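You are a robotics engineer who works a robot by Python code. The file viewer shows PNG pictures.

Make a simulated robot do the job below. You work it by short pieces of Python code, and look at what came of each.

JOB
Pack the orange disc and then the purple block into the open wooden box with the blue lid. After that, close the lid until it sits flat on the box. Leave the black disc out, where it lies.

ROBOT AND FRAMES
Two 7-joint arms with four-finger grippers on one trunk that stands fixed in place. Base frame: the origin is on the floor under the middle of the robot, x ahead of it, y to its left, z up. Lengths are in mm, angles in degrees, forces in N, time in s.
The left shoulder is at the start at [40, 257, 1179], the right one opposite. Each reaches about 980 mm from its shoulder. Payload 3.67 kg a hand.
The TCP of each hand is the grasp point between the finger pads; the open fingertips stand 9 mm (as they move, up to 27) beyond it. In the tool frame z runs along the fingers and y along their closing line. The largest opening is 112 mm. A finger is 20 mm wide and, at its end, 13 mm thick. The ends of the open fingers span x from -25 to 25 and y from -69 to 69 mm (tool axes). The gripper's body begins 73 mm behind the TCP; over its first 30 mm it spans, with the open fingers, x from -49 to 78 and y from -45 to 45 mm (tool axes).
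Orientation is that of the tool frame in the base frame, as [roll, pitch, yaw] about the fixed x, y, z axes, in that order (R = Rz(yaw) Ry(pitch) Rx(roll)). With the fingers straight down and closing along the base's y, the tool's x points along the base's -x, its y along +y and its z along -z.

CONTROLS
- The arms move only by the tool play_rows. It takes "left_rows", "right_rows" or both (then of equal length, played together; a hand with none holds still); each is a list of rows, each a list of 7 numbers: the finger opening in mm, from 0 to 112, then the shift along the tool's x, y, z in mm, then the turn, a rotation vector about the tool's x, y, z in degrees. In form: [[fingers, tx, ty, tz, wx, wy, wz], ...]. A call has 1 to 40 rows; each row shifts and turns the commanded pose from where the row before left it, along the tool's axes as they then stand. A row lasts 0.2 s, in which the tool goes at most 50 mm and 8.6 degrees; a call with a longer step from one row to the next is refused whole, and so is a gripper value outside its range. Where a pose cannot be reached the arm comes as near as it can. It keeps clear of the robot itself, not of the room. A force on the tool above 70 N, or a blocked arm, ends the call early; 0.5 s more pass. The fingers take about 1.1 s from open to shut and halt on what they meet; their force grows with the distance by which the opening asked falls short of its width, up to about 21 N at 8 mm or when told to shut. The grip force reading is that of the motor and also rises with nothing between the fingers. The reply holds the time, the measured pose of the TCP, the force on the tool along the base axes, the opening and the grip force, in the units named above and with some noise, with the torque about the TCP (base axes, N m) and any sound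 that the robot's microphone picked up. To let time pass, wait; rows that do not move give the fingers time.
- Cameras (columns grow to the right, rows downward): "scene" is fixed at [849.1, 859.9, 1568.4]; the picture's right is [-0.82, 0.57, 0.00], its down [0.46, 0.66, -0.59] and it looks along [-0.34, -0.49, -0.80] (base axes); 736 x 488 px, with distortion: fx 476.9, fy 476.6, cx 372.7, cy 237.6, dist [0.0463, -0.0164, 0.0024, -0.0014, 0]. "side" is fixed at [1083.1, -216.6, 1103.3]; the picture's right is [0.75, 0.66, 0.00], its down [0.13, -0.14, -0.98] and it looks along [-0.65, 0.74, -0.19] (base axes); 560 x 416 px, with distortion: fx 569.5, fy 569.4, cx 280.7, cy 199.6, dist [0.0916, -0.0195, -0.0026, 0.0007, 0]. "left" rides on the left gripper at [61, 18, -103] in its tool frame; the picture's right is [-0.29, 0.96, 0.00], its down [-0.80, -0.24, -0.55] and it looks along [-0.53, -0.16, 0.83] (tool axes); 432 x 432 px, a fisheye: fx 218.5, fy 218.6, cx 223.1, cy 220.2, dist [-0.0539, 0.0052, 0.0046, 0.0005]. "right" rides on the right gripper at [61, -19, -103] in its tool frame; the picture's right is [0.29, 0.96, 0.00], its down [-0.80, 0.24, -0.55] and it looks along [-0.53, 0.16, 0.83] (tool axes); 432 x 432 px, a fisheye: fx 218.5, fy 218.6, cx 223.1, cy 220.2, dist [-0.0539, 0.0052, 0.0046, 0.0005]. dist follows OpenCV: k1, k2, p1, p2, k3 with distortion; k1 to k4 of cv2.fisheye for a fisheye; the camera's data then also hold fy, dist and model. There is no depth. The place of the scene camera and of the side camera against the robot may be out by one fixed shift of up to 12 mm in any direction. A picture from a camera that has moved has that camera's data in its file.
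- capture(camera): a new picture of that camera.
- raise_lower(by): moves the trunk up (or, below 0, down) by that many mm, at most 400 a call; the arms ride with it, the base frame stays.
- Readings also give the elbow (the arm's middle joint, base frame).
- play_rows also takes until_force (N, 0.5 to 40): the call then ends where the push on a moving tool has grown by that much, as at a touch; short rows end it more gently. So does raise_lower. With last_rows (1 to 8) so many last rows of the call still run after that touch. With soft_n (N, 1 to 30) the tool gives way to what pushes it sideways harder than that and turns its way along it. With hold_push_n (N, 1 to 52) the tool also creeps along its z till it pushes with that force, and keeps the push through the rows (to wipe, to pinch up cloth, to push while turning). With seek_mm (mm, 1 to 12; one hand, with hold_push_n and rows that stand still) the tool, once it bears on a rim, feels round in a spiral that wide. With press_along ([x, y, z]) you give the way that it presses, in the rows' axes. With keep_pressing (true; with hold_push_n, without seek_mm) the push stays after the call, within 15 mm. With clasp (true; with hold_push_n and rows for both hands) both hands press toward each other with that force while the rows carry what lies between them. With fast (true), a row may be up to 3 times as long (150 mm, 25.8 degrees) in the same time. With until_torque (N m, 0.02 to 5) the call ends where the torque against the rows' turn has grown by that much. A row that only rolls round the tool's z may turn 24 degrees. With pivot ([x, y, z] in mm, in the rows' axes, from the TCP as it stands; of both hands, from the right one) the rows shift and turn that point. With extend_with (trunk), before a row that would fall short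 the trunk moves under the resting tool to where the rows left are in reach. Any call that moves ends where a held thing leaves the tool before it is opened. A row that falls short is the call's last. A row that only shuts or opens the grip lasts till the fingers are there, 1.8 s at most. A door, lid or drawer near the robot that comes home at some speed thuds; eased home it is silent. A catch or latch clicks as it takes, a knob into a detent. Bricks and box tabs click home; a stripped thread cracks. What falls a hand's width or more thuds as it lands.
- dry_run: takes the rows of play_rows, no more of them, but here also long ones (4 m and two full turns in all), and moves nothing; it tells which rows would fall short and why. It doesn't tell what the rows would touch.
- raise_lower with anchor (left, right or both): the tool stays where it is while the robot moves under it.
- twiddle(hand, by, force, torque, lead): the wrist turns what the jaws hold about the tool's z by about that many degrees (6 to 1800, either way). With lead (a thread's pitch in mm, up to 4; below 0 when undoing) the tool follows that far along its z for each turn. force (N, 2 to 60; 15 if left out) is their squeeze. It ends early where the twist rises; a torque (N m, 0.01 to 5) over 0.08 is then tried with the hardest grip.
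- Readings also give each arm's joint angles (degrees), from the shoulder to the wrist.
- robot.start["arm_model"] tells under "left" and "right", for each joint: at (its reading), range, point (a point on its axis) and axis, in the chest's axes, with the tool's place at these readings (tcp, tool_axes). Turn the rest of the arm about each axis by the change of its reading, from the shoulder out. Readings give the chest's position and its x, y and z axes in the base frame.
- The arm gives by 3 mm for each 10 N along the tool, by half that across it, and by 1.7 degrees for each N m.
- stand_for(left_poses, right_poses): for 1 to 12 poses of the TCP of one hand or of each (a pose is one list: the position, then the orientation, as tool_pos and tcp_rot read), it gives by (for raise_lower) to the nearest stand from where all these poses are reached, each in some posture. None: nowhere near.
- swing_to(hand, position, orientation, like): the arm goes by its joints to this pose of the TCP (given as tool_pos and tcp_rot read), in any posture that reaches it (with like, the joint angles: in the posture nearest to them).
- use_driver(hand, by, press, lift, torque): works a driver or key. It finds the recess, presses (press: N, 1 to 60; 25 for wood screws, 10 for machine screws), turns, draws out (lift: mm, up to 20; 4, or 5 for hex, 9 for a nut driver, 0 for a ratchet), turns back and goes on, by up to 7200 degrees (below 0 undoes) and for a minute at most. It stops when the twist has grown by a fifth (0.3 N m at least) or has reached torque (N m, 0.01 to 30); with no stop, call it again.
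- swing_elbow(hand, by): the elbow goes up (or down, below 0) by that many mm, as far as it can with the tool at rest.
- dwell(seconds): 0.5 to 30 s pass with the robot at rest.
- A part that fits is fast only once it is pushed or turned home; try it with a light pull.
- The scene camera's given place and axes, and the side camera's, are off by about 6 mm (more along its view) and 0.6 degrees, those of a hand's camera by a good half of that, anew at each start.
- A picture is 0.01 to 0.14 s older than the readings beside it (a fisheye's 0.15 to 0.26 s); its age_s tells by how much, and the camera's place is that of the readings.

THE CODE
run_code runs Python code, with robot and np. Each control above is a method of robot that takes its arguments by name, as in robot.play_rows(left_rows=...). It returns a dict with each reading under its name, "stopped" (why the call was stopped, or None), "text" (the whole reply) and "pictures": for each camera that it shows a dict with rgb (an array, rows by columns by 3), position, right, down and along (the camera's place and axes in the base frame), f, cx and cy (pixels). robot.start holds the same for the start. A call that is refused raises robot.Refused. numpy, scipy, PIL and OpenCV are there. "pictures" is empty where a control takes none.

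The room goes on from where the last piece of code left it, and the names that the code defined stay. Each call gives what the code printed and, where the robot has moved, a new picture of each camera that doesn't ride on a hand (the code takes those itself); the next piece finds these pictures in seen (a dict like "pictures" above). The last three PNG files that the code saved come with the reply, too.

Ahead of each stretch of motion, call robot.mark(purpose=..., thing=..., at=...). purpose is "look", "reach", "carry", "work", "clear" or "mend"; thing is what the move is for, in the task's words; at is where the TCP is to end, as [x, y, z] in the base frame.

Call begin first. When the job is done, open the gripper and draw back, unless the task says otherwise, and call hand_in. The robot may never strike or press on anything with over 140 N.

Request:
begin()

```text
The code runs in /workdir/runs/start0.
time_s: 0.0
left_tool_pos: [427.2, 558.9, 1070.1]
left_tcp_rot: [-179.9, 0.0, 179.9]
left_wrist_force: [-0.2, -0.6, -0.4]
left_torque: [0.01, 0.01, 0.0]
left_gripper_width: 112.0
left_finger_force: 0.0
left_joint angles: [29.0, 106.4, -22.7, 107.3, 105.7, -92.4, 10.4]
left_elbow: [20.5, 597.3, 1269.7]
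right_tool_pos: [497.6, 98.1, 1066.7]
right_tcp_rot: [-179.9, -0.1, -180.0]
right_wrist_force: [0.2, 0.2, -0.1]
right_torque: [0.02, 0.01, -0.02]
right_gripper_width: 111.9
right_finger_force: 0.0
right_joint angles: [81.1, 5.5, -65.1, 88.5, 79.5, -113.3, 78.7]
right_elbow: [391.6, -261.0, 1137.2]
trunk travel left (down, up): [-300.0, 214.0]
chest position: [4.8, 3.0, 1178.5]
chest axes: [[1.0, 0.0, -0.0039], [0.0, 1.0, -0.0026], [0.0039, 0.0026, 1.0]]
at 0 s; pictures: scene, side
```

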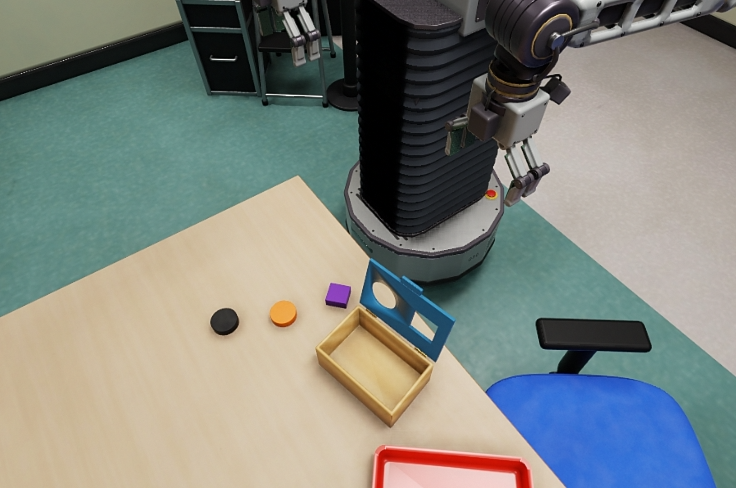

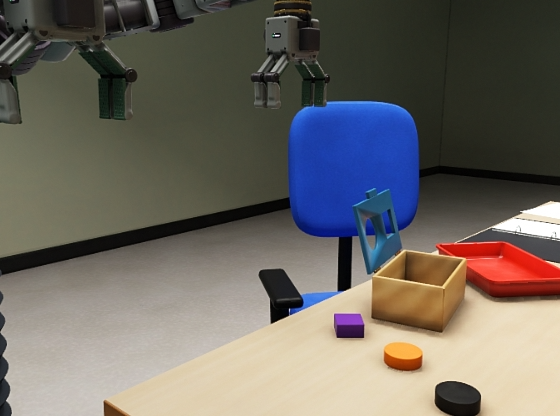

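```python
from PIL import Image
import cv2, json
print(robot.start.keys())
print({k:v for k,v in robot.start.items() if k not in('pictures','text')})
P={}
for c in ['scene','side','left','right']:
    r=robot.capture(camera=c)
    P[c]=r['pictures'][c]
    print(c,{k:v for k,v in P[c].items() if k!='rgb'})
def save(a,n,box=None,s=1):
    im=Image.fromarray(a)
    if box: im=im.crop(box)
    im=im.resize((int(im.width*s),int(im.height*s)),Image.BICUBIC); im.save(n)
save(P['scene']['rgb'],'a.png',(190,230,490,450),4)
save(P['side']['rgb'],'b.png',(310,170,510,416),4)
save(np.hstack([P['left']['rgb'],P['right']['rgb']]),'c.png',None,2)
```

```text
dict_keys(['stopped', 'text', 'time_s', 'left_tool_pos', 'left_tcp_rot', 'left_wrist_force', 'left_torque', 'left_gripper_width', 'left_finger_force', 'left_joint angles', 'left_elbow', 'right_tool_pos', 'right_tcp_rot', 'right_wrist_force', 'right_torque', 'right_gripper_width', 'right_finger_force', 'right_joint angles', 'right_elbow', 'trunk travel left (down, up)', 'chest position', 'chest axes', 'pictures', 'arm_model'])
{'stopped': None, 'time_s': 0.0, 'left_tool_pos': [427.2, 558.9, 1070.1], 'left_tcp_rot': [-179.9, 0.0, 179.9], 'left_wrist_force': [-0.2, -0.6, -0.4], 'left_torque': [0.01, 0.01, 0.0], 'left_gripper_width': 112.0, 'left_finger_force': 0.0, 'left_joint angles': [29.0, 106.4, -22.7, 107.3, 105.7, -92.4, 10.4], 'left_elbow': [20.5, 597.3, 1269.7], 'right_tool_pos': [497.6, 98.1, 1066.7], 'right_tcp_rot': [-179.9, -0.1, -180.0], 'right_wrist_force': [0.2, 0.2, -0.1], 'right_torque': [0.02, 0.01, -0.02], 'right_gripper_width': 111.9, 'right_finger_force': 0.0, 'right_joint angles': [81.1, 5.5, -65.1, 88.5, 79.5, -113.3, 78.7], 'right_elbow': [391.6, -261.0, 1137.2], 'trunk travel left (down, up)': [-300.0, 214.0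], 'chest position': [4.8, 3.0, 1178.5], 'chest axes': [[1.0, 0.0, -0.0039], [0.0, 1.0, -0.0026], [0.0039, 0.0026, 1.0]], 'arm_model': {'left': {'at': [28.99, 106.35, -22.69, 107.25, 105.68, -92.44, 10.42], 'range': [[-66.0, 170.0], [-23.0, 147.0], [-147.0, 147.0], [2.0, 144.0], [-164.0, 164.0], [-115.0, 115.0], [-172.0, 172.0]], 'point': [[35.4, 178.0, 1.5], [35.4, 253.5, 1.7], [20.9, 354.6, 27.9], [18.9, 594.0, 93.1], [149.7, 601.5, 108.2], [416.6, 552.4, 121.3], [417.0, 552.6, 66.3]], 'axis': [[0.0, -1.0, -0.0026], [0.8728, -0.0013, 0.4881], [0.1375, -0.9589, -0.2482], [0.0954, 0.2623, -0.9603], [-0.9823, 0.181, -0.0482], [-0.1809, -0.9835, -0.0052], [-0.0066, -0.0041, 1.0]], 'slides': [False, False, False, False, False, False, False], 'tcp': [418.1, 553.3, -100.2], 'tool_axes': [[-1.0, 0.0001, -0.0066], [0.0001, 1.0, 0.0041], [0.0066, 0.0041, -1.0]]}, 'right': {'at': [81.1, 5.52, -65.14, 88.46, 79.5, -113.3, 78.74], 'range': [[-66.0, 170.0], [-23.0, 147.0], [-147.0, 147.0], [2.0, 144.0], [-164.0, 164.0], [-115.0, 115.0], [-172.0, 172.0]], 'point': [[35.4, -184.1, 0.6], [35.4, -259.6, 0.4], [139.1, -269.7, -15.5], [386.1, -264.1, -39.4], [440.2, -153.0, 6.6], [488.1, 91.3, 115.4], [488.5, 91.5, 60.4]], 'axis': [[0.0, -1.0, -0.0026], [-0.1509, 0.0026, -0.9885], [0.984, -0.0957, -0.1504], [0.097, -0.4208, 0.902], [0.1761, 0.8992, 0.4005], [0.9808, -0.1947, 0.0058], [0.0068, 0.0042, -1.0]], 'slides': [False, False, False, False, False, False, False], 'tcp': [489.6, 92.2, -106.1], 'tool_axes': [[-1.0, -0.0005, -0.0068], [-0.0005, 1.0, 0.0042], [0.0068, 0.0042, -1.0]]}}}
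scene {'position': array([ 849.1,  859.9, 1568.4]), 'right': array([-0.8187,  0.5742,  0.    ]), 'down': array([ 0.4616,  0.6581, -0.5948]), 'along': array([-0.3416, -0.487 , -0.8039]), 'f': 476.9, 'cx': 372.7, 'cy': 237.6, 'fy': 476.6, 'dist': array([ 0.0463, -0.0164,  0.0024, -0.0014,  0.    ]), 'model': 'radial', 'age_s': 0.03}
side {'position': array([1083.1, -216.6, 1103.3]), 'right': array([0.7491, 0.6624, 0.    ]), 'down': array([ 0.1274, -0.144 , -0.9813]), 'along': array([-0.6501,  0.7351, -0.1923]), 'f': 569.5, 'cx': 280.7, 'cy': 199.6, 'fy': 569.4, 'dist': array([ 0.0916, -0.0195, -0.0026,  0.0007,  0.    ]), 'model': 'radial', 'age_s': 0.037}
left {'position': array([ 365.8,  575.2, 1173.4]), 'right': array([ 2.876e-01,  9.578e-01, -3.000e-04]), 'down': array([ 0.7986, -0.2396,  0.5522]), 'along': array([ 0.5288, -0.159 , -0.8337]), 'f': 218.5, 'cx': 223.1, 'cy': 220.2, 'fy': 218.6, 'dist': array([-0.0539,  0.0052,  0.0046,  0.0005]), 'model': 'fisheye', 'age_s': 0.19}
right {'position': array([ 439.4,   80.8, 1168.6]), 'right': array([-2.893e-01,  9.573e-01, -5.000e-04]), 'down': array([0.7979, 0.2414, 0.5524]), 'along': array([ 0.5289,  0.1594, -0.8336]), 'f': 218.5, 'cx': 223.1, 'cy': 220.2, 'fy': 218.6, 'dist': array([-0.0539,  0.0052,  0.0046,  0.0005]), 'model': 'fisheye', 'age_s': 0.195}
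at 0 s; pictures: a.png, b.png, c.png
```

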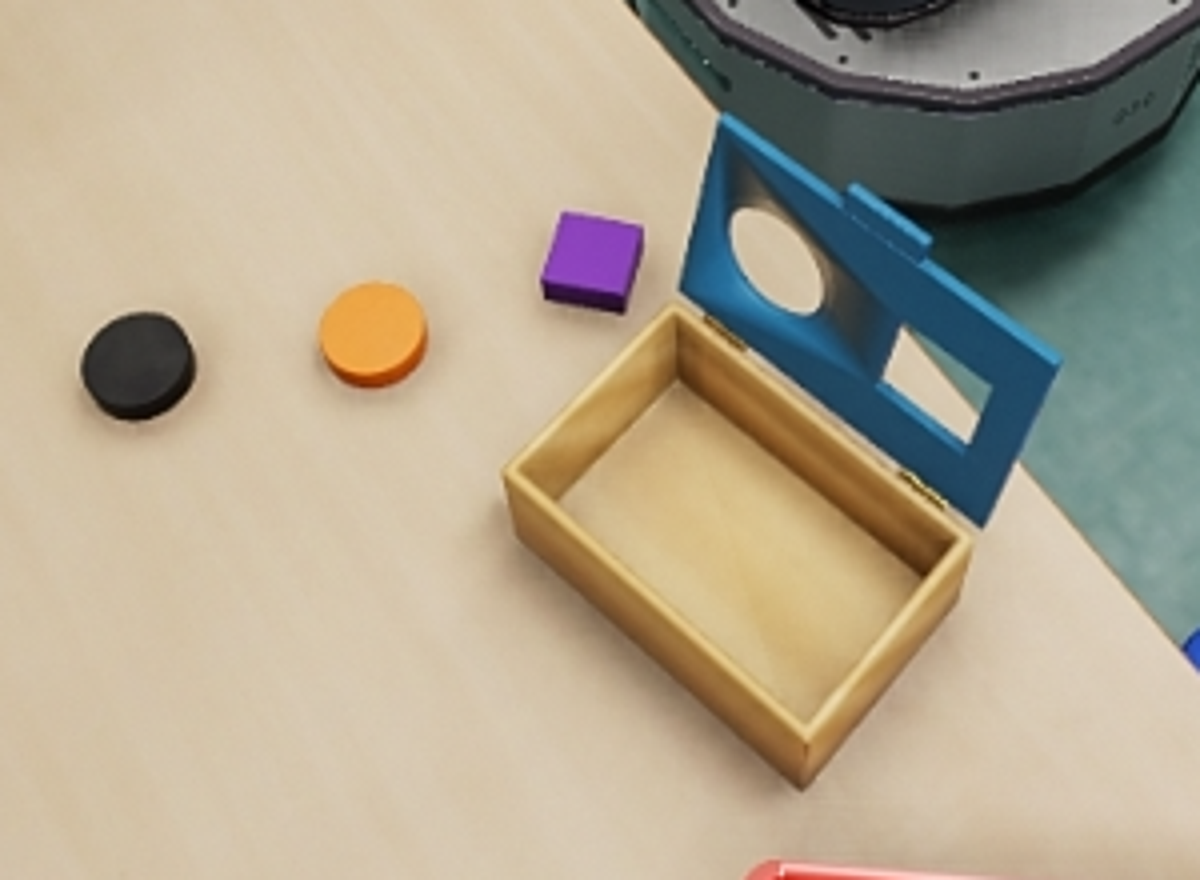

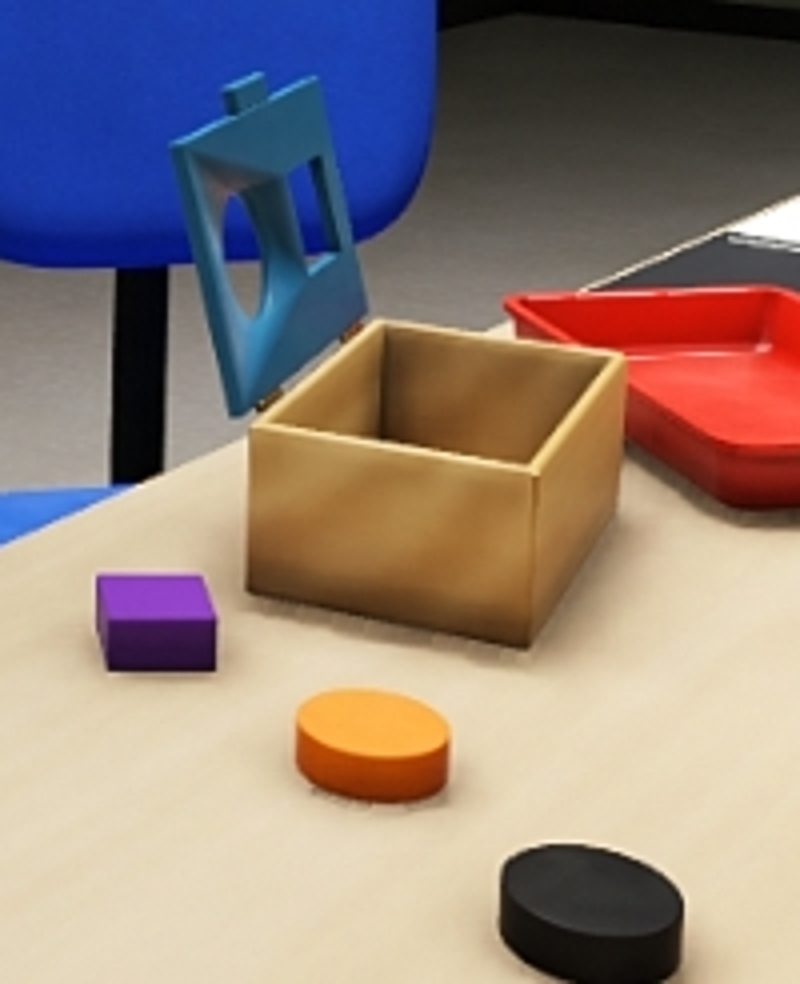

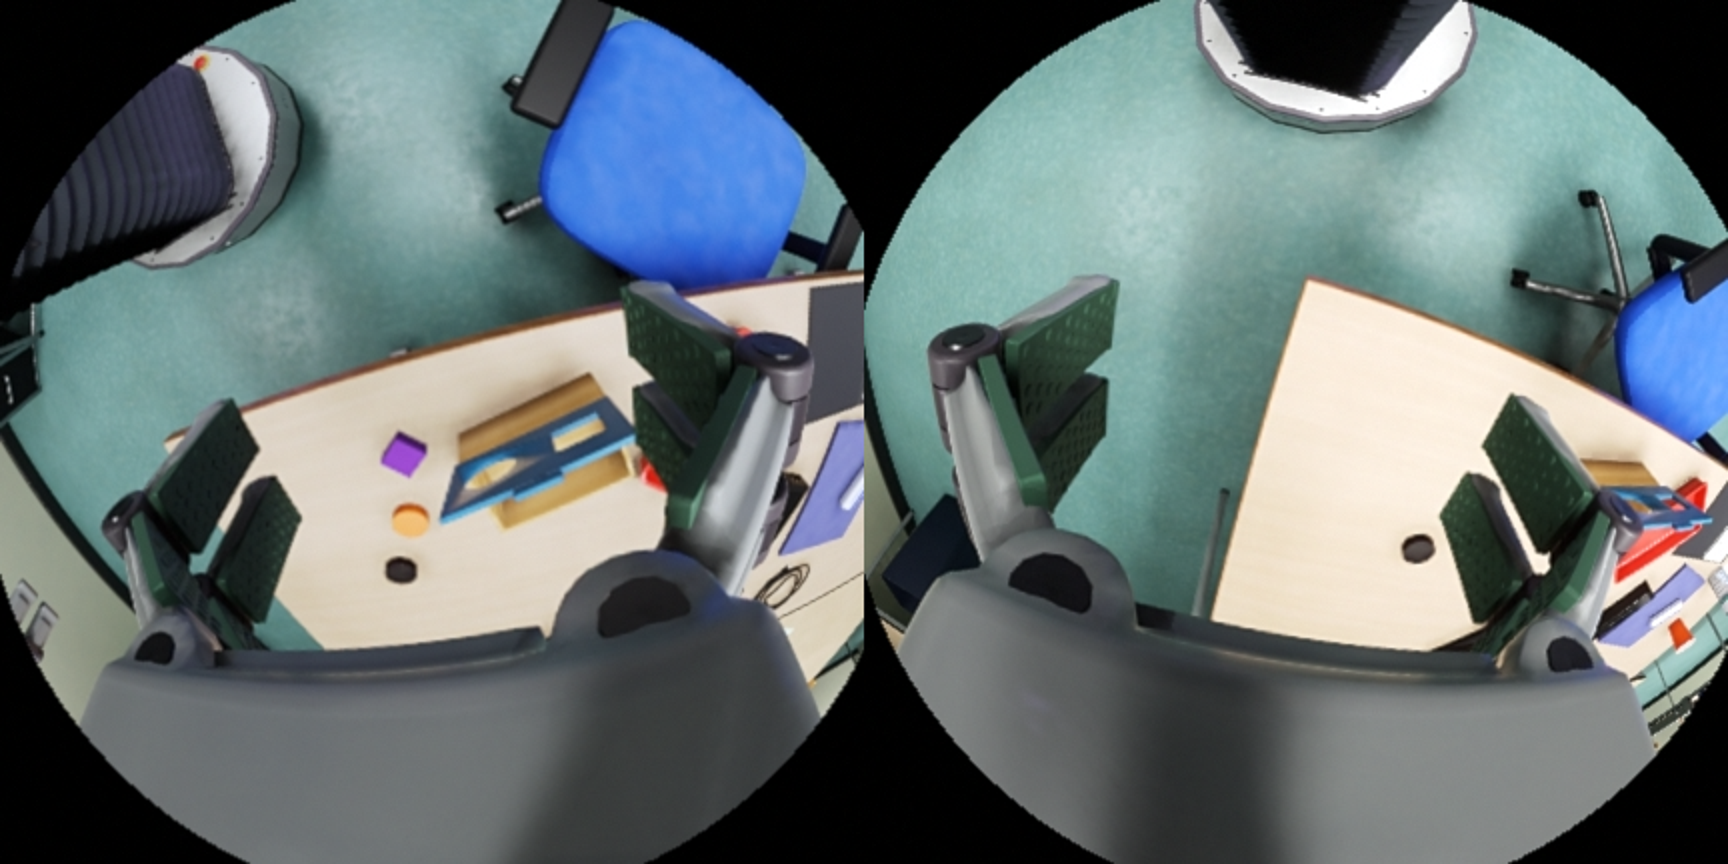

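```python
from scipy.spatial.transform import Rotation as Rot
from scipy.optimize import least_squares
def Kof(p): return np.array([[p['f'],0,p['cx']],[0,p.get('fy',p['f']),p['cy']],[0,0,1.]])
def Rof(p): return np.array([p['right'],p['down'],p['along']],float)
def ray(p,uv):
    a=np.array([[uv]],float)
    if p['model']=='fisheye': n=cv2.fisheye.undistortPoints(a,Kof(p),np.array(p['dist'],float))[0,0]
    else: n=cv2.undistortPoints(a,Kof(p),np.array(p['dist'],float))[0,0]
    d=Rof(p).T@np.array([n[0],n[1],1.]); return np.array(p['position'],float),d/np.linalg.norm(d)
def proj(p,X):
    X=np.atleast_2d(np.array(X,float)); c=(X-np.array(p['position']))@Rof(p).T
    if p['model']=='fisheye':
        r=np.hypot(c[:,0],c[:,1]); th=np.arctan2(r,c[:,2]); k=p['dist']
        td=th*(1+k[0]*th**2+k[1]*th**4+k[2]*th**6+k[3]*th**8)
        return np.c_[p['f']*td*c[:,0]/r+p['cx'],p['fy']*td*c[:,1]/r+p['cy']]
    return cv2.projectPoints(c,np.zeros(3),np.zeros(3),Kof(p),np.array(p['dist'],float))[0][:,0]
def tri(*obs):
    A=np.zeros((3,3));b=np.zeros(3);rs=[ray(p,uv) for p,uv in obs]
    for o,d in rs:
        M=np.eye(3)-np.outer(d,d);A+=M;b+=M@o
    X=np.linalg.solve(A,b)
    return X.round(1),[round(float(np.linalg.norm(np.cross(X-o,d))),1) for o,d in rs]
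def onz(p,uv,z):
    o,d=ray(p,uv);return (o+d*(z-o[2])/d[2]).round(1)
A=lambda x,y:(190+(x+.5)/4-.5,230+(y+.5)/4-.5)
B=lambda x,y:(310+(x+.5)/4-.5,170+(y+.5)/4-.5)
pts={'box_hinge_R':((676,303),(248,427)),'box_front_R':((502,471),(537,472)),'box_front_L':((808,738),(626,353)),'box_hinge_L':((973,540),(378,320)),
'lid_top_R':((722,114),(174,145)),'lid_top_L':((1060,360),(317,77)),'lid_bot_R':((680,290),(232,417)),
'box_front_R_bot':((516,536),(529,648)),
'orange':((373,327),(372,722)),'black':((138,358),(592,888)),'purple':((593,252),(156,596)),
'p1':((563,211),(97,575)),'p2':((644,225),(202,575)),'p3':((629,293),(215,619)),'p4':((542,280),(106,619))}
for k,(a,b) in pts.items(): print(k,*tri((P['scene'],A(*a)),(P['side'],B(*b))))
save(P['left']['rgb'],'c.png',(180,170,340,310),7)
```

```text
box_hinge_R [632.2 510.  815.4] [3.5, 3.5]
box_front_R [737.  535.  816.9] [2.3, 2.3]
box_front_L [697.7 696.  817.8] [1.3, 1.3]
box_hinge_L [595.5 671.2 817.3] [2.0, 2.0]
lid_top_R [600.5 499.8 924.3] [2.3, 2.3]
lid_top_L [562.7 663.9 925.6] [0.6, 0.6]
lid_bot_R [627.5 506.9 818.9] [4.1, 4.1]
box_front_R_bot [737.4 535.6 749. ] [2.6, 2.6]
orange [741.2 415.2 763.8] [3.1, 3.1]
black [837.5 366.8 763.3] [2.7, 2.7]
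purple [636.5 442.9 768.8] [3.1, 3.1]
p1 [634.  418.2 780.7] [8.8, 8.8]
p2 [627.6 459.2 778.8] [13.9, 13.9]
p3 [637.8 469.  755.6] [4.0, 4.0]
p4 [646.  426.2 759. ] [20.8, 20.8]
at 0 s; pictures: c.png
```

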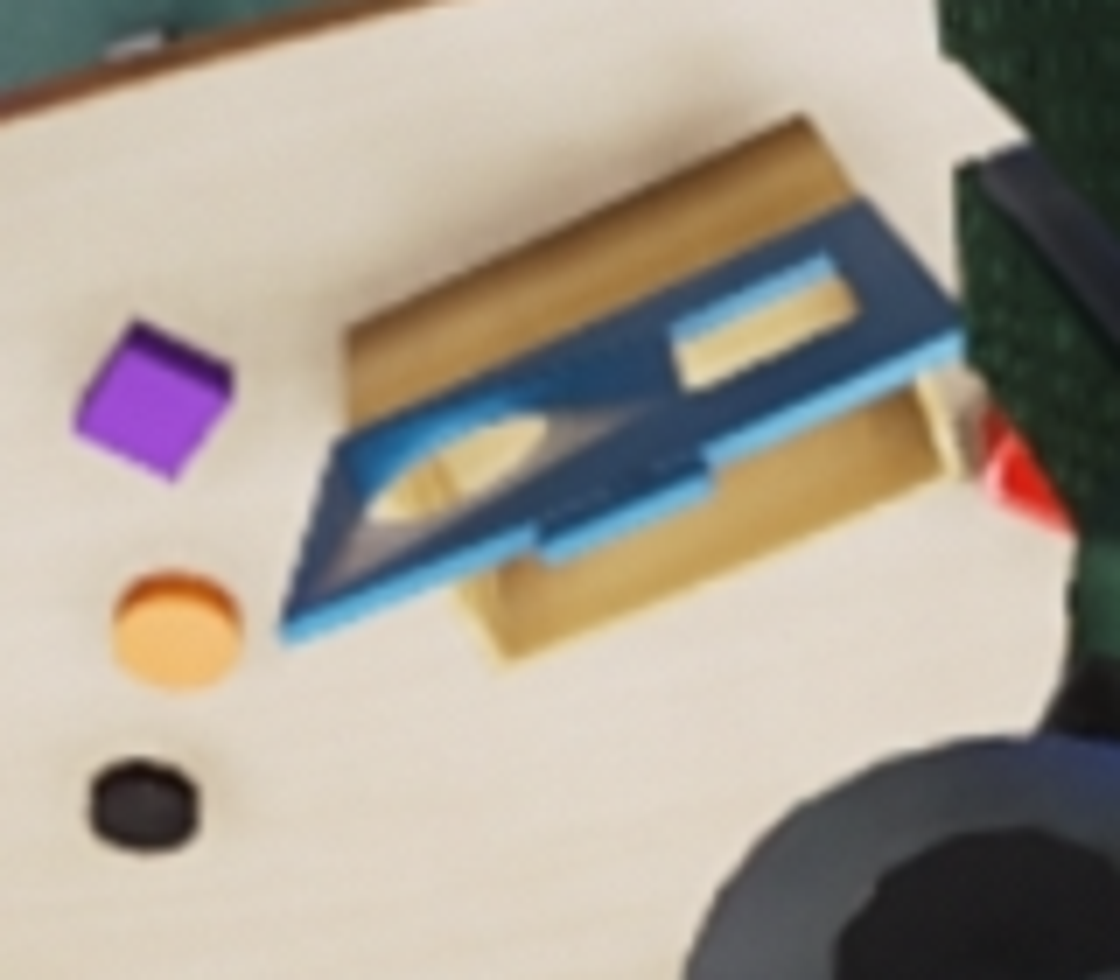

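```python
C=lambda x,y:(180+(x+.5)/7-.5,170+(y+.5)/7-.5)
lp={'box_front_R':(503,667),'box_front_L':(965,478),'lid_top_R':(283,643),'lid_top_L':(965,345),'orange':(178,641),'black':(145,815),'purple':(153,415)}
for k,c in lp.items():
    a,b=pts[k]
    print(k,tri((P['scene'],A(*a)),(P['side'],B(*b)),(P['left'],C(*c))),tri((P['side'],B(*b)),(P['left'],C(*c))),tri((P['scene'],A(*a)),(P['left'],C(*c))))
for z in [768]:
    print([onz(P['scene'],A(*pts[k][0]),z) for k in ['p1','p2','p3','p4']])
    print([onz(P['side'],B(*pts[k][1]),z) for k in ['p1','p2','p3','p4']])
    print([onz(P['left'],C(*c),z) for c in [(75,432),(133,347),(233,392),(172,484)]])
print('orange',[onz(P['scene'],A(*c),764) for c in [(320,335),(427,323),(375,281),(372,374)]],[onz(P['side'],B(*c),764) for c in [(296,717),(450,732)]])
print('heights');
for c1,c2 in [((106,619),(108,670)),((215,619),(215,670)),((385,757),(385,802))]:
    t=onz(P['side'],B(*c1),766); o,d=ray(P['side'],B(*c2)); s=np.linalg.norm((t-o)[:2])/np.linalg.norm(d[:2]); print(t,o+s*d)
save(P['scene']['rgb'],'a.png',(250,260,380,340),9)
save(P['scene']['rgb'],'b.png',(420,20,600,220),5)
save(P['side']['rgb'],'c.png',(0,0,350,140),4)
```

```text
box_front_R (array([735.8, 534.7, 814.9]), [3.1, 2.7, 2.6]) (array([733.1, 535.1, 815.9]), [1.6, 1.6]) (array([738. , 533.2, 809.4]), [0.4, 0.4])
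box_front_L (array([697.7, 696.2, 817.8]), [1.3, 1.3, 0.2]) (array([696.7, 695.9, 818.3]), [0.4, 0.4]) (array([698.7, 696.5, 816.8]), [0.2, 0.2])
lid_top_R (array([599.8, 499.9, 923.6]), [2.5, 2.4, 1.1]) (array([597.2, 500.7, 925. ]), [0.2, 0.2]) (array([601.2, 499.2, 920.4]), [0.0, 0.0])
lid_top_L (array([562.4, 662.8, 924.6]), [1.2, 1.4, 1.8]) (array([562.1, 661.8, 925.2]), [1.4, 1.4]) (array([562.3, 662.5, 922.5]), [0.9, 0.9])
orange (array([739.9, 414.5, 762.1]), [4.0, 3.0, 2.7]) (array([736.6, 415.2, 763.4]), [1.2, 1.2]) (array([742.9, 411.6, 754.9]), [0.2, 0.2])
black (array([836.3, 365.3, 761.5]), [3.9, 2.8, 3.4]) (array([833.3, 365.5, 762.5]), [2.0, 2.0]) (array([839.9, 361.4, 754.2]), [0.8, 0.8])
purple (array([634.9, 443. , 767.1]), [4.0, 2.9, 2.4]) (array([631.7, 443.9, 768.6]), [0.7, 0.7]) (array([637. , 440.3, 759.7]), [0.3, 0.3])
[array([638.9, 416.6, 768. ]), array([611. , 445.9, 768. ]), array([637.3, 472.8, 768. ]), array([667.2, 443.2, 768. ])]
[array([603.2, 447.4, 768. ]), array([632.7, 474. , 768. ]), array([658.9, 442.9, 768. ]), array([629.8, 416.6, 768. ])]
[array([630.6, 415.9, 768. ]), array([604.5, 446.3, 768. ]), array([630.2, 471.5, 768. ]), array([660.4, 439.7, 768. ])]
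orange [array([766.2, 406.2, 764. ]), array([722.4, 429.5, 764. ]), array([731.5, 395.7, 764. ]), array([756. , 437.9, 764. ])] [array([717.4, 401.9, 764. ]), array([759.8, 426.3, 764. ])]
heights
[627.1 420.4 766. ] [627.89858861 420.97091768 746.4120786 ]
[656.3 446.8 766. ] [656.71698645 447.06808403 746.40088711]
[755. 393. 766.] [755.37433271 393.20132584 750.85856527]
at 0 s; pictures: a.png, b.png, c.png
```

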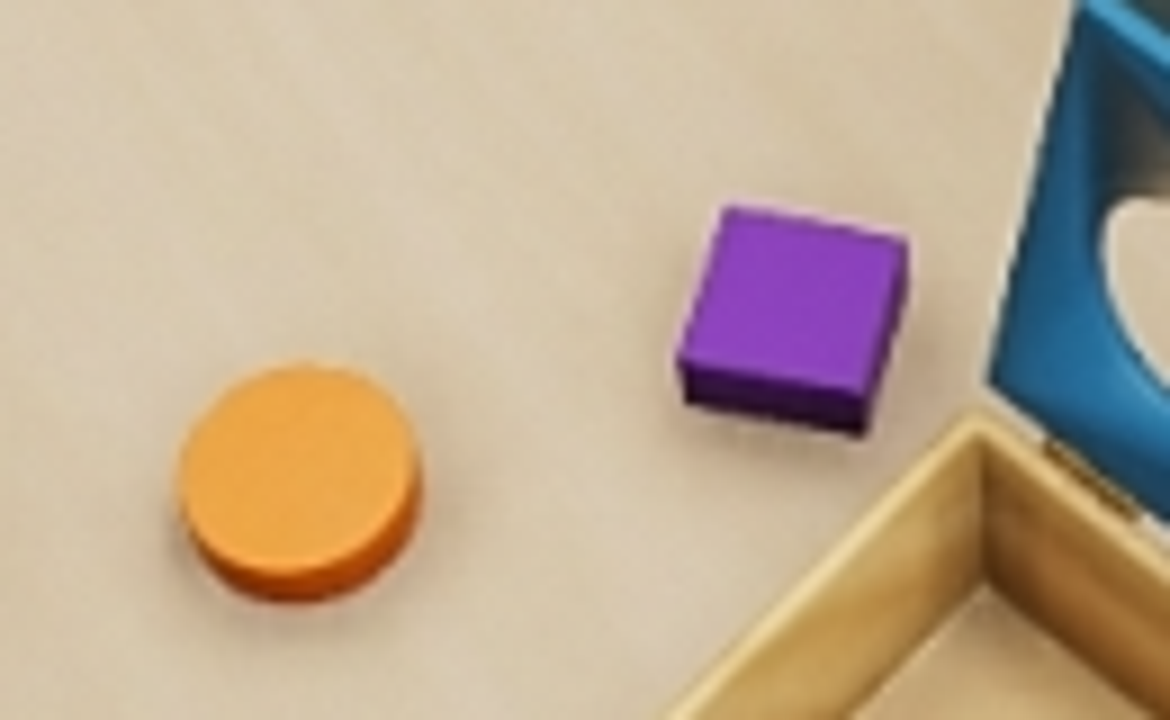

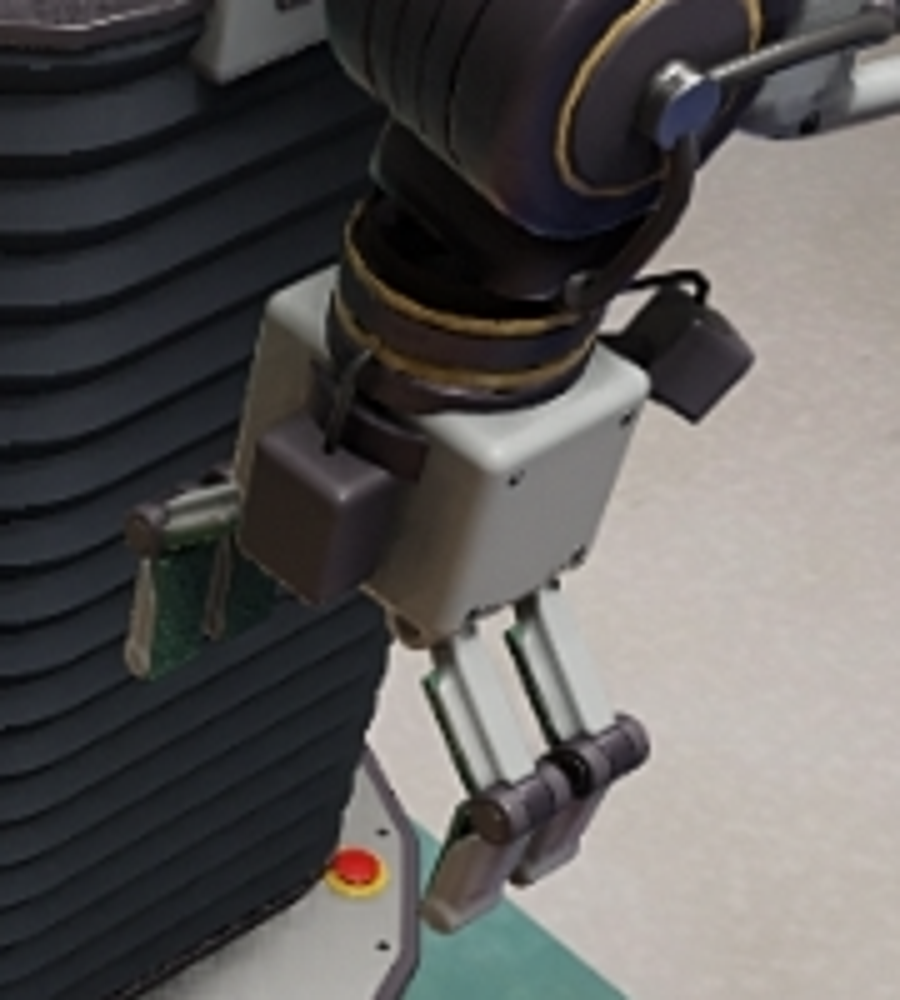

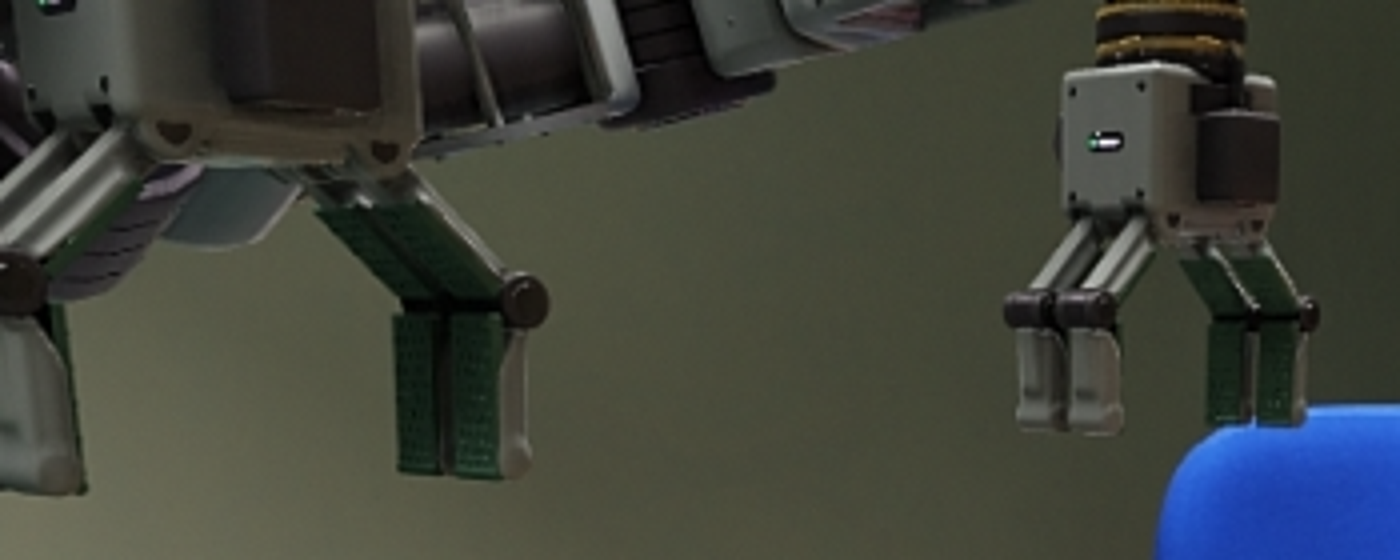

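```python
from PIL import ImageDraw
def pose(r,h='left'): return np.array(r[h+'_tool_pos'],float),Rot.from_euler('xyz',r[h+'_tcp_rot'],degrees=True).as_matrix()
def overlay(p,X,box,s,col='red',im=None):
    if im is None:
        im=Image.fromarray(p['rgb']).crop(box); im=im.resize((int(im.width*s),int(im.height*s)),Image.BICUBIC)
    d=ImageDraw.Draw(im)
    for u,v in proj(p,X):
        x=(u-box[0]+.5)*s-.5;y=(v-box[1]+.5)*s-.5
        d.ellipse([x-2.5,y-2.5,x+2.5,y+2.5],fill=col)
    return im
tips=np.array([[x,y,9] for y in(-56,56) for x in(-25,-5,5,25)],float)
pl,Rl=pose(robot.start);pr,Rr=pose(robot.start,'right')
T=np.vstack([pl+tips@Rl.T,pr+tips@Rr.T])
overlay(P['side'],T,(0,40,350,140),5).save('a.png')
im1=overlay(P['scene'],T,(435,100,565,220),7); im2=overlay(P['scene'],T,(250,0,340,120),7)
im=Image.new('RGB',(im1.width+im2.width,im1.height));im.paste(im1,(0,0));im.paste(im2,(im1.width,0));im.save('b.png')
overlay(P['left'],T[:8],(40,120,420,330),4).save('c.png')
def Rt(phi,p=0):
    # tool x azimuth phi with fingers down; then fingers pitched by p toward box v
    x=np.array([np.cos(np.radians(phi)),np.sin(np.radians(phi)),0]);z=np.array([0,0,-1.]);R=np.c_[x,np.cross(z,x),z]
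    return Rot.from_rotvec(-np.radians(p)*np.array([-0.227,0.974,0])).as_matrix()@R
def eul(R): return list(Rot.from_matrix(R).as_euler('xyz',degrees=True))
for nm,ps in {'disc':[[739,414,775]+eul(Rt(330))],'box':[[675,570,781]+eul(Rt(0))],'box2':[[660,640,781]+eul(Rt(5))],'boxhi':[[660,640,900]+eul(Rt(5))],'lidend':[[735,620,845]+eul(Rt(13,25))],'lidend2':[[735,620,845]+eul(Rt(193,20))]}.items():
    print(nm,robot.stand_for(left_poses=[[float(v) for v in q] for q in ps])['text'])
```

```text
disc by: None
box by: -100.0
box2 by: None
boxhi by: None
lidend by: -100.0
lidend2 by: -100.0
at 0 s; pictures: scene, side, a.png, b.png, c.png
```

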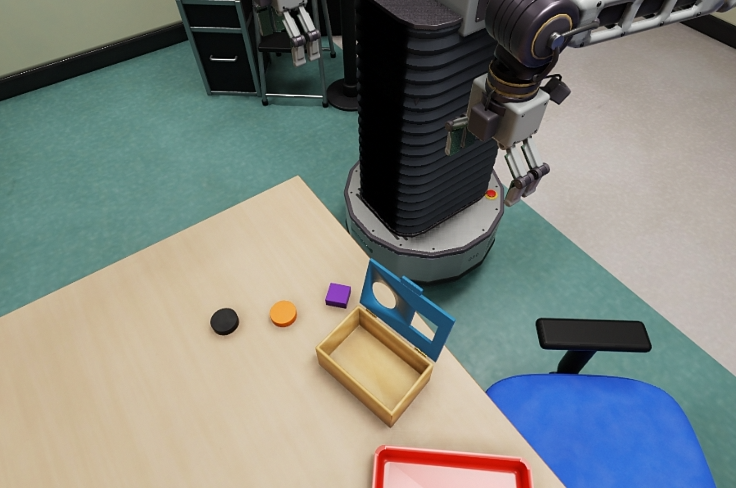

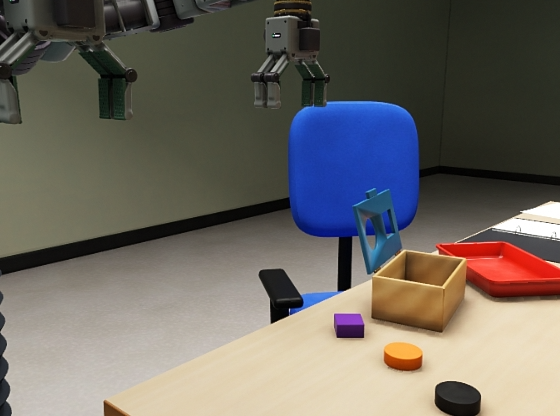

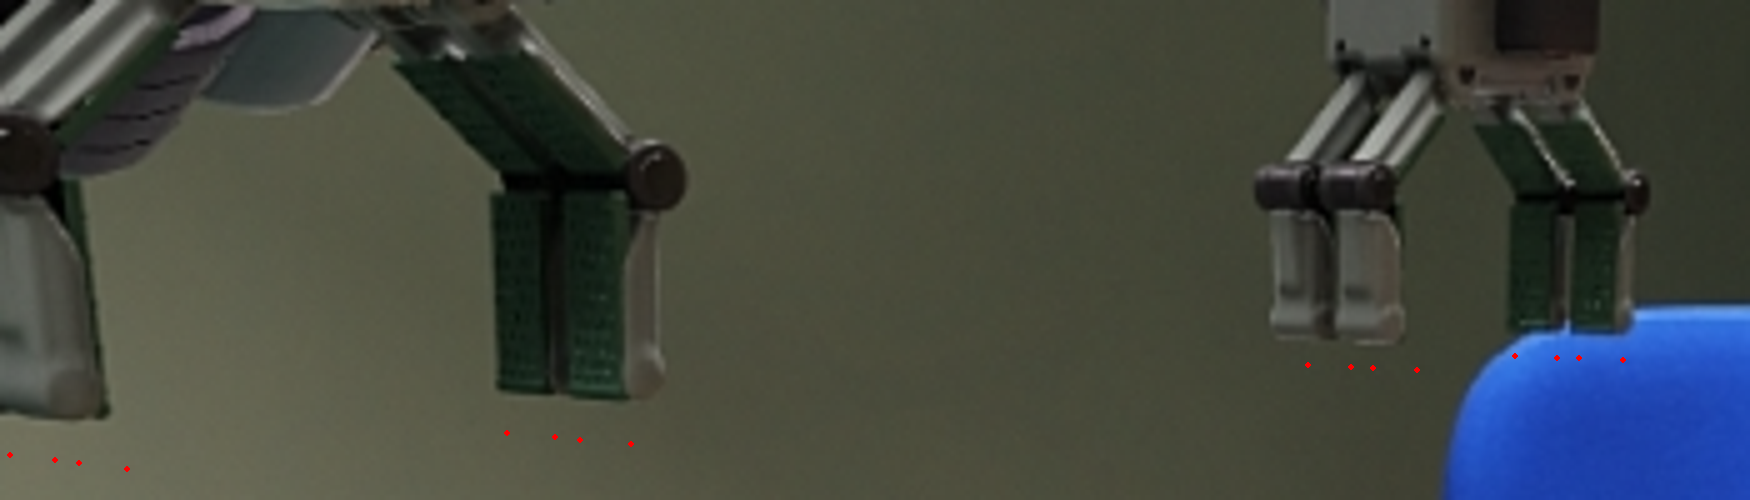

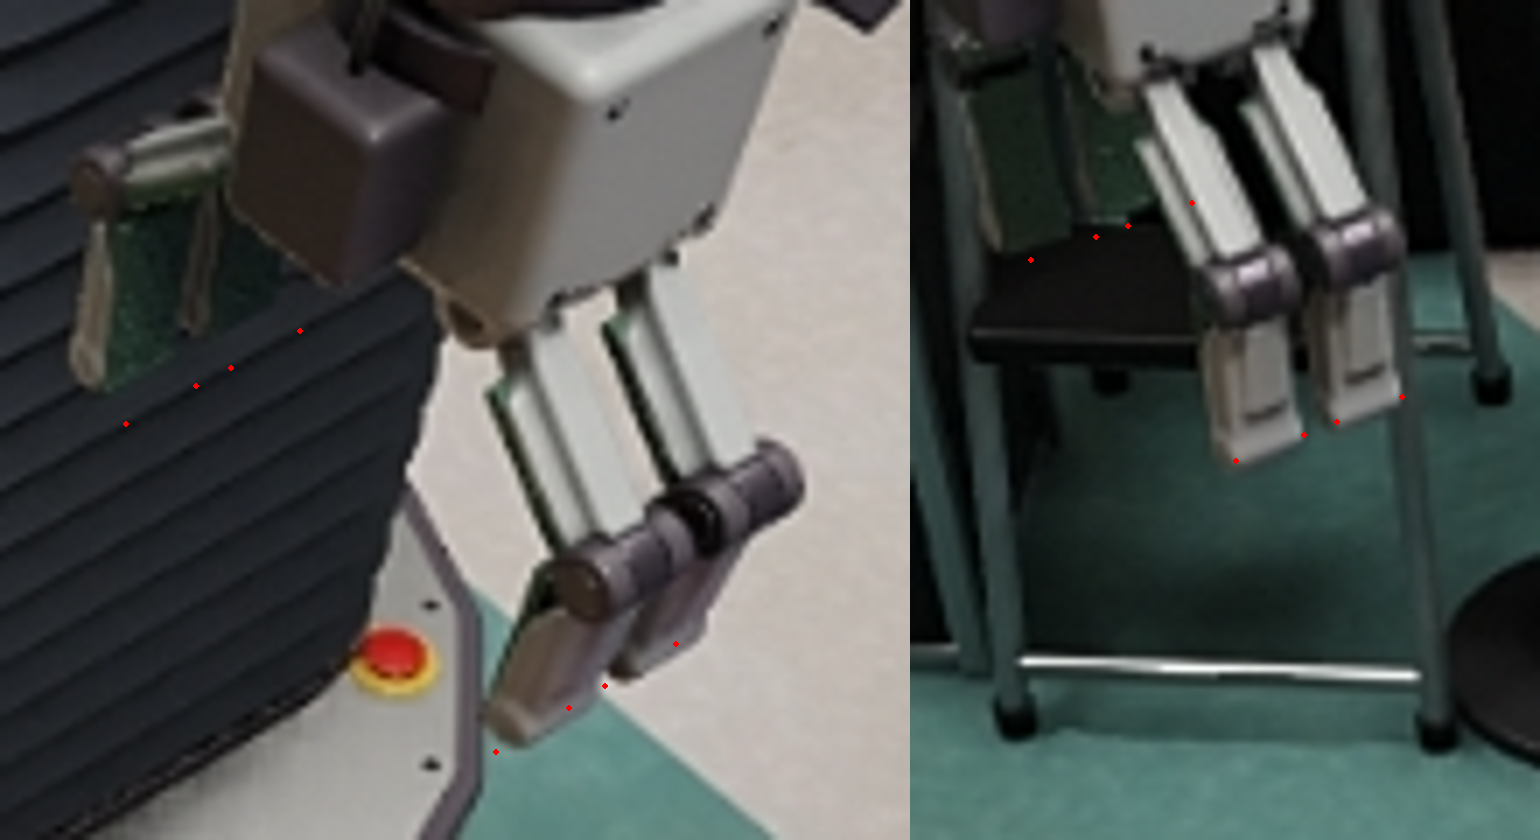

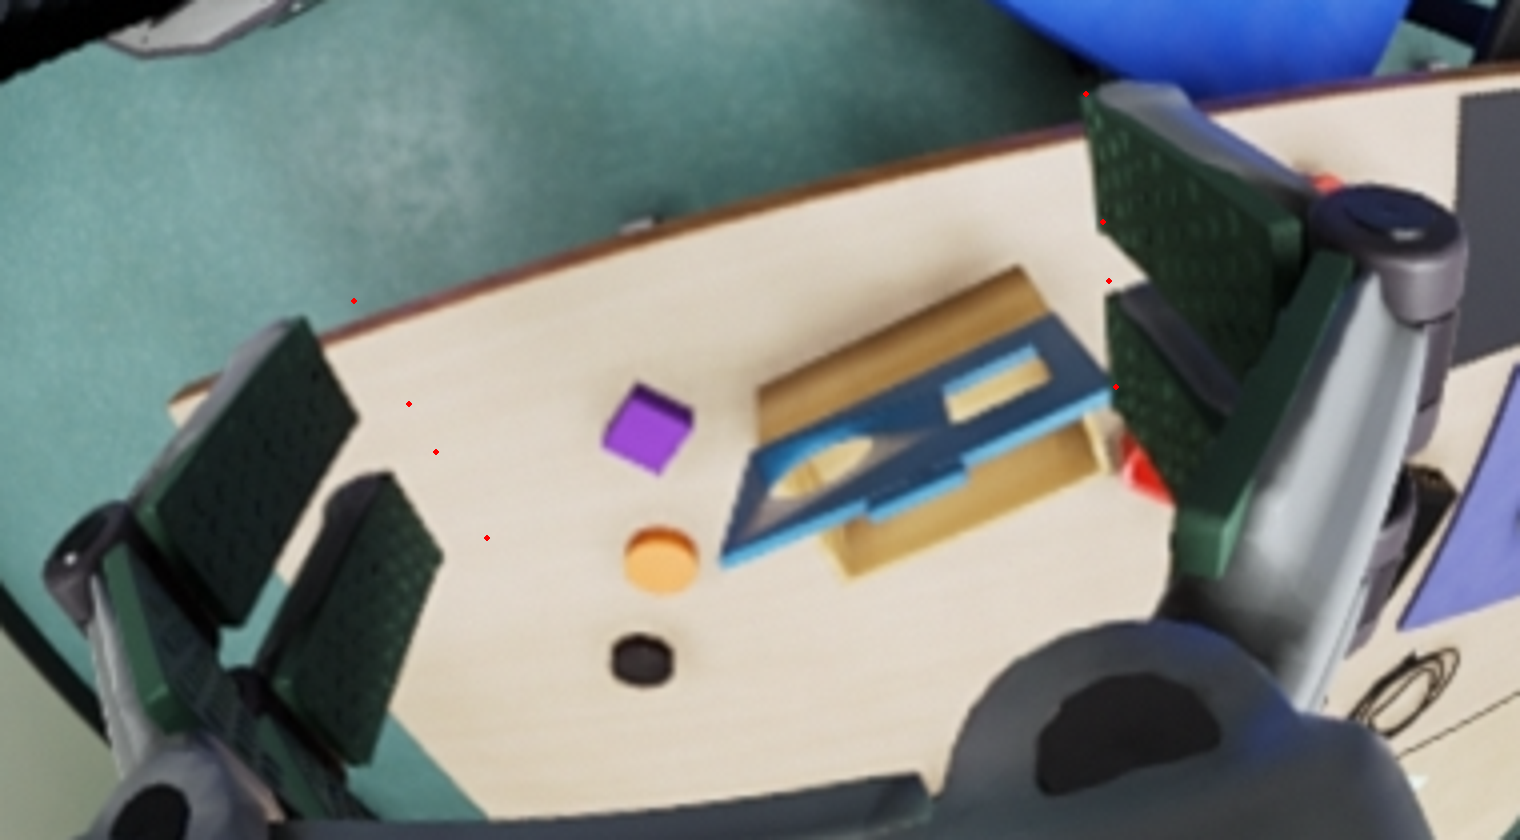

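```python
overlay(P['right'],T[8:],(12,120,392,330),4).save('c.png')
def rows_from(p0,R0,ps,Rs,gs):
    rows=[];p=np.array(p0,float);R=R0
    for q,Q,g in zip(ps,Rs,gs):
        t=R.T@(np.array(q,float)-p);w=Rot.from_matrix(R.T@Q).as_rotvec(degrees=True)
        rows.append([float(g)]+[float(x) for x in t]+[float(x) for x in w]);p=np.array(q,float);R=Q
    return rows
for tgt,phi,p in [([739,414,775],330,0),([739,414,775],270,0),([739,414,775],180,0),([739,414,775],283,8)]:
    ps=[(pl+np.array(tgt))/2+[0,0,60],np.array(tgt)+[0,0,80],tgt]
    rows=rows_from(pl,Rl,ps,[Rt((180+phi)/2,p/2),Rt(phi,p),Rt(phi,p)],[112]*3)
    print(tgt,phi,p,robot.dry_run(left_rows=rows)['text'])
for x in [700,710,720,730]:
    print(x,robot.stand_for(left_poses=[[x,414,775]+[float(v) for v in eul(Rt(300))]])['text'])
```

```text
[739, 414, 775] 330 0 every row is in reach
[739, 414, 775] 270 0 every row is in reach
[739, 414, 775] 180 0 every row is in reach
[739, 414, 775] 283 8 every row is in reach
700 by: -100.0
710 by: -100.0
720 by: -100.0
730 by: -100.0
at 0 s; pictures: scene, side, c.png
```

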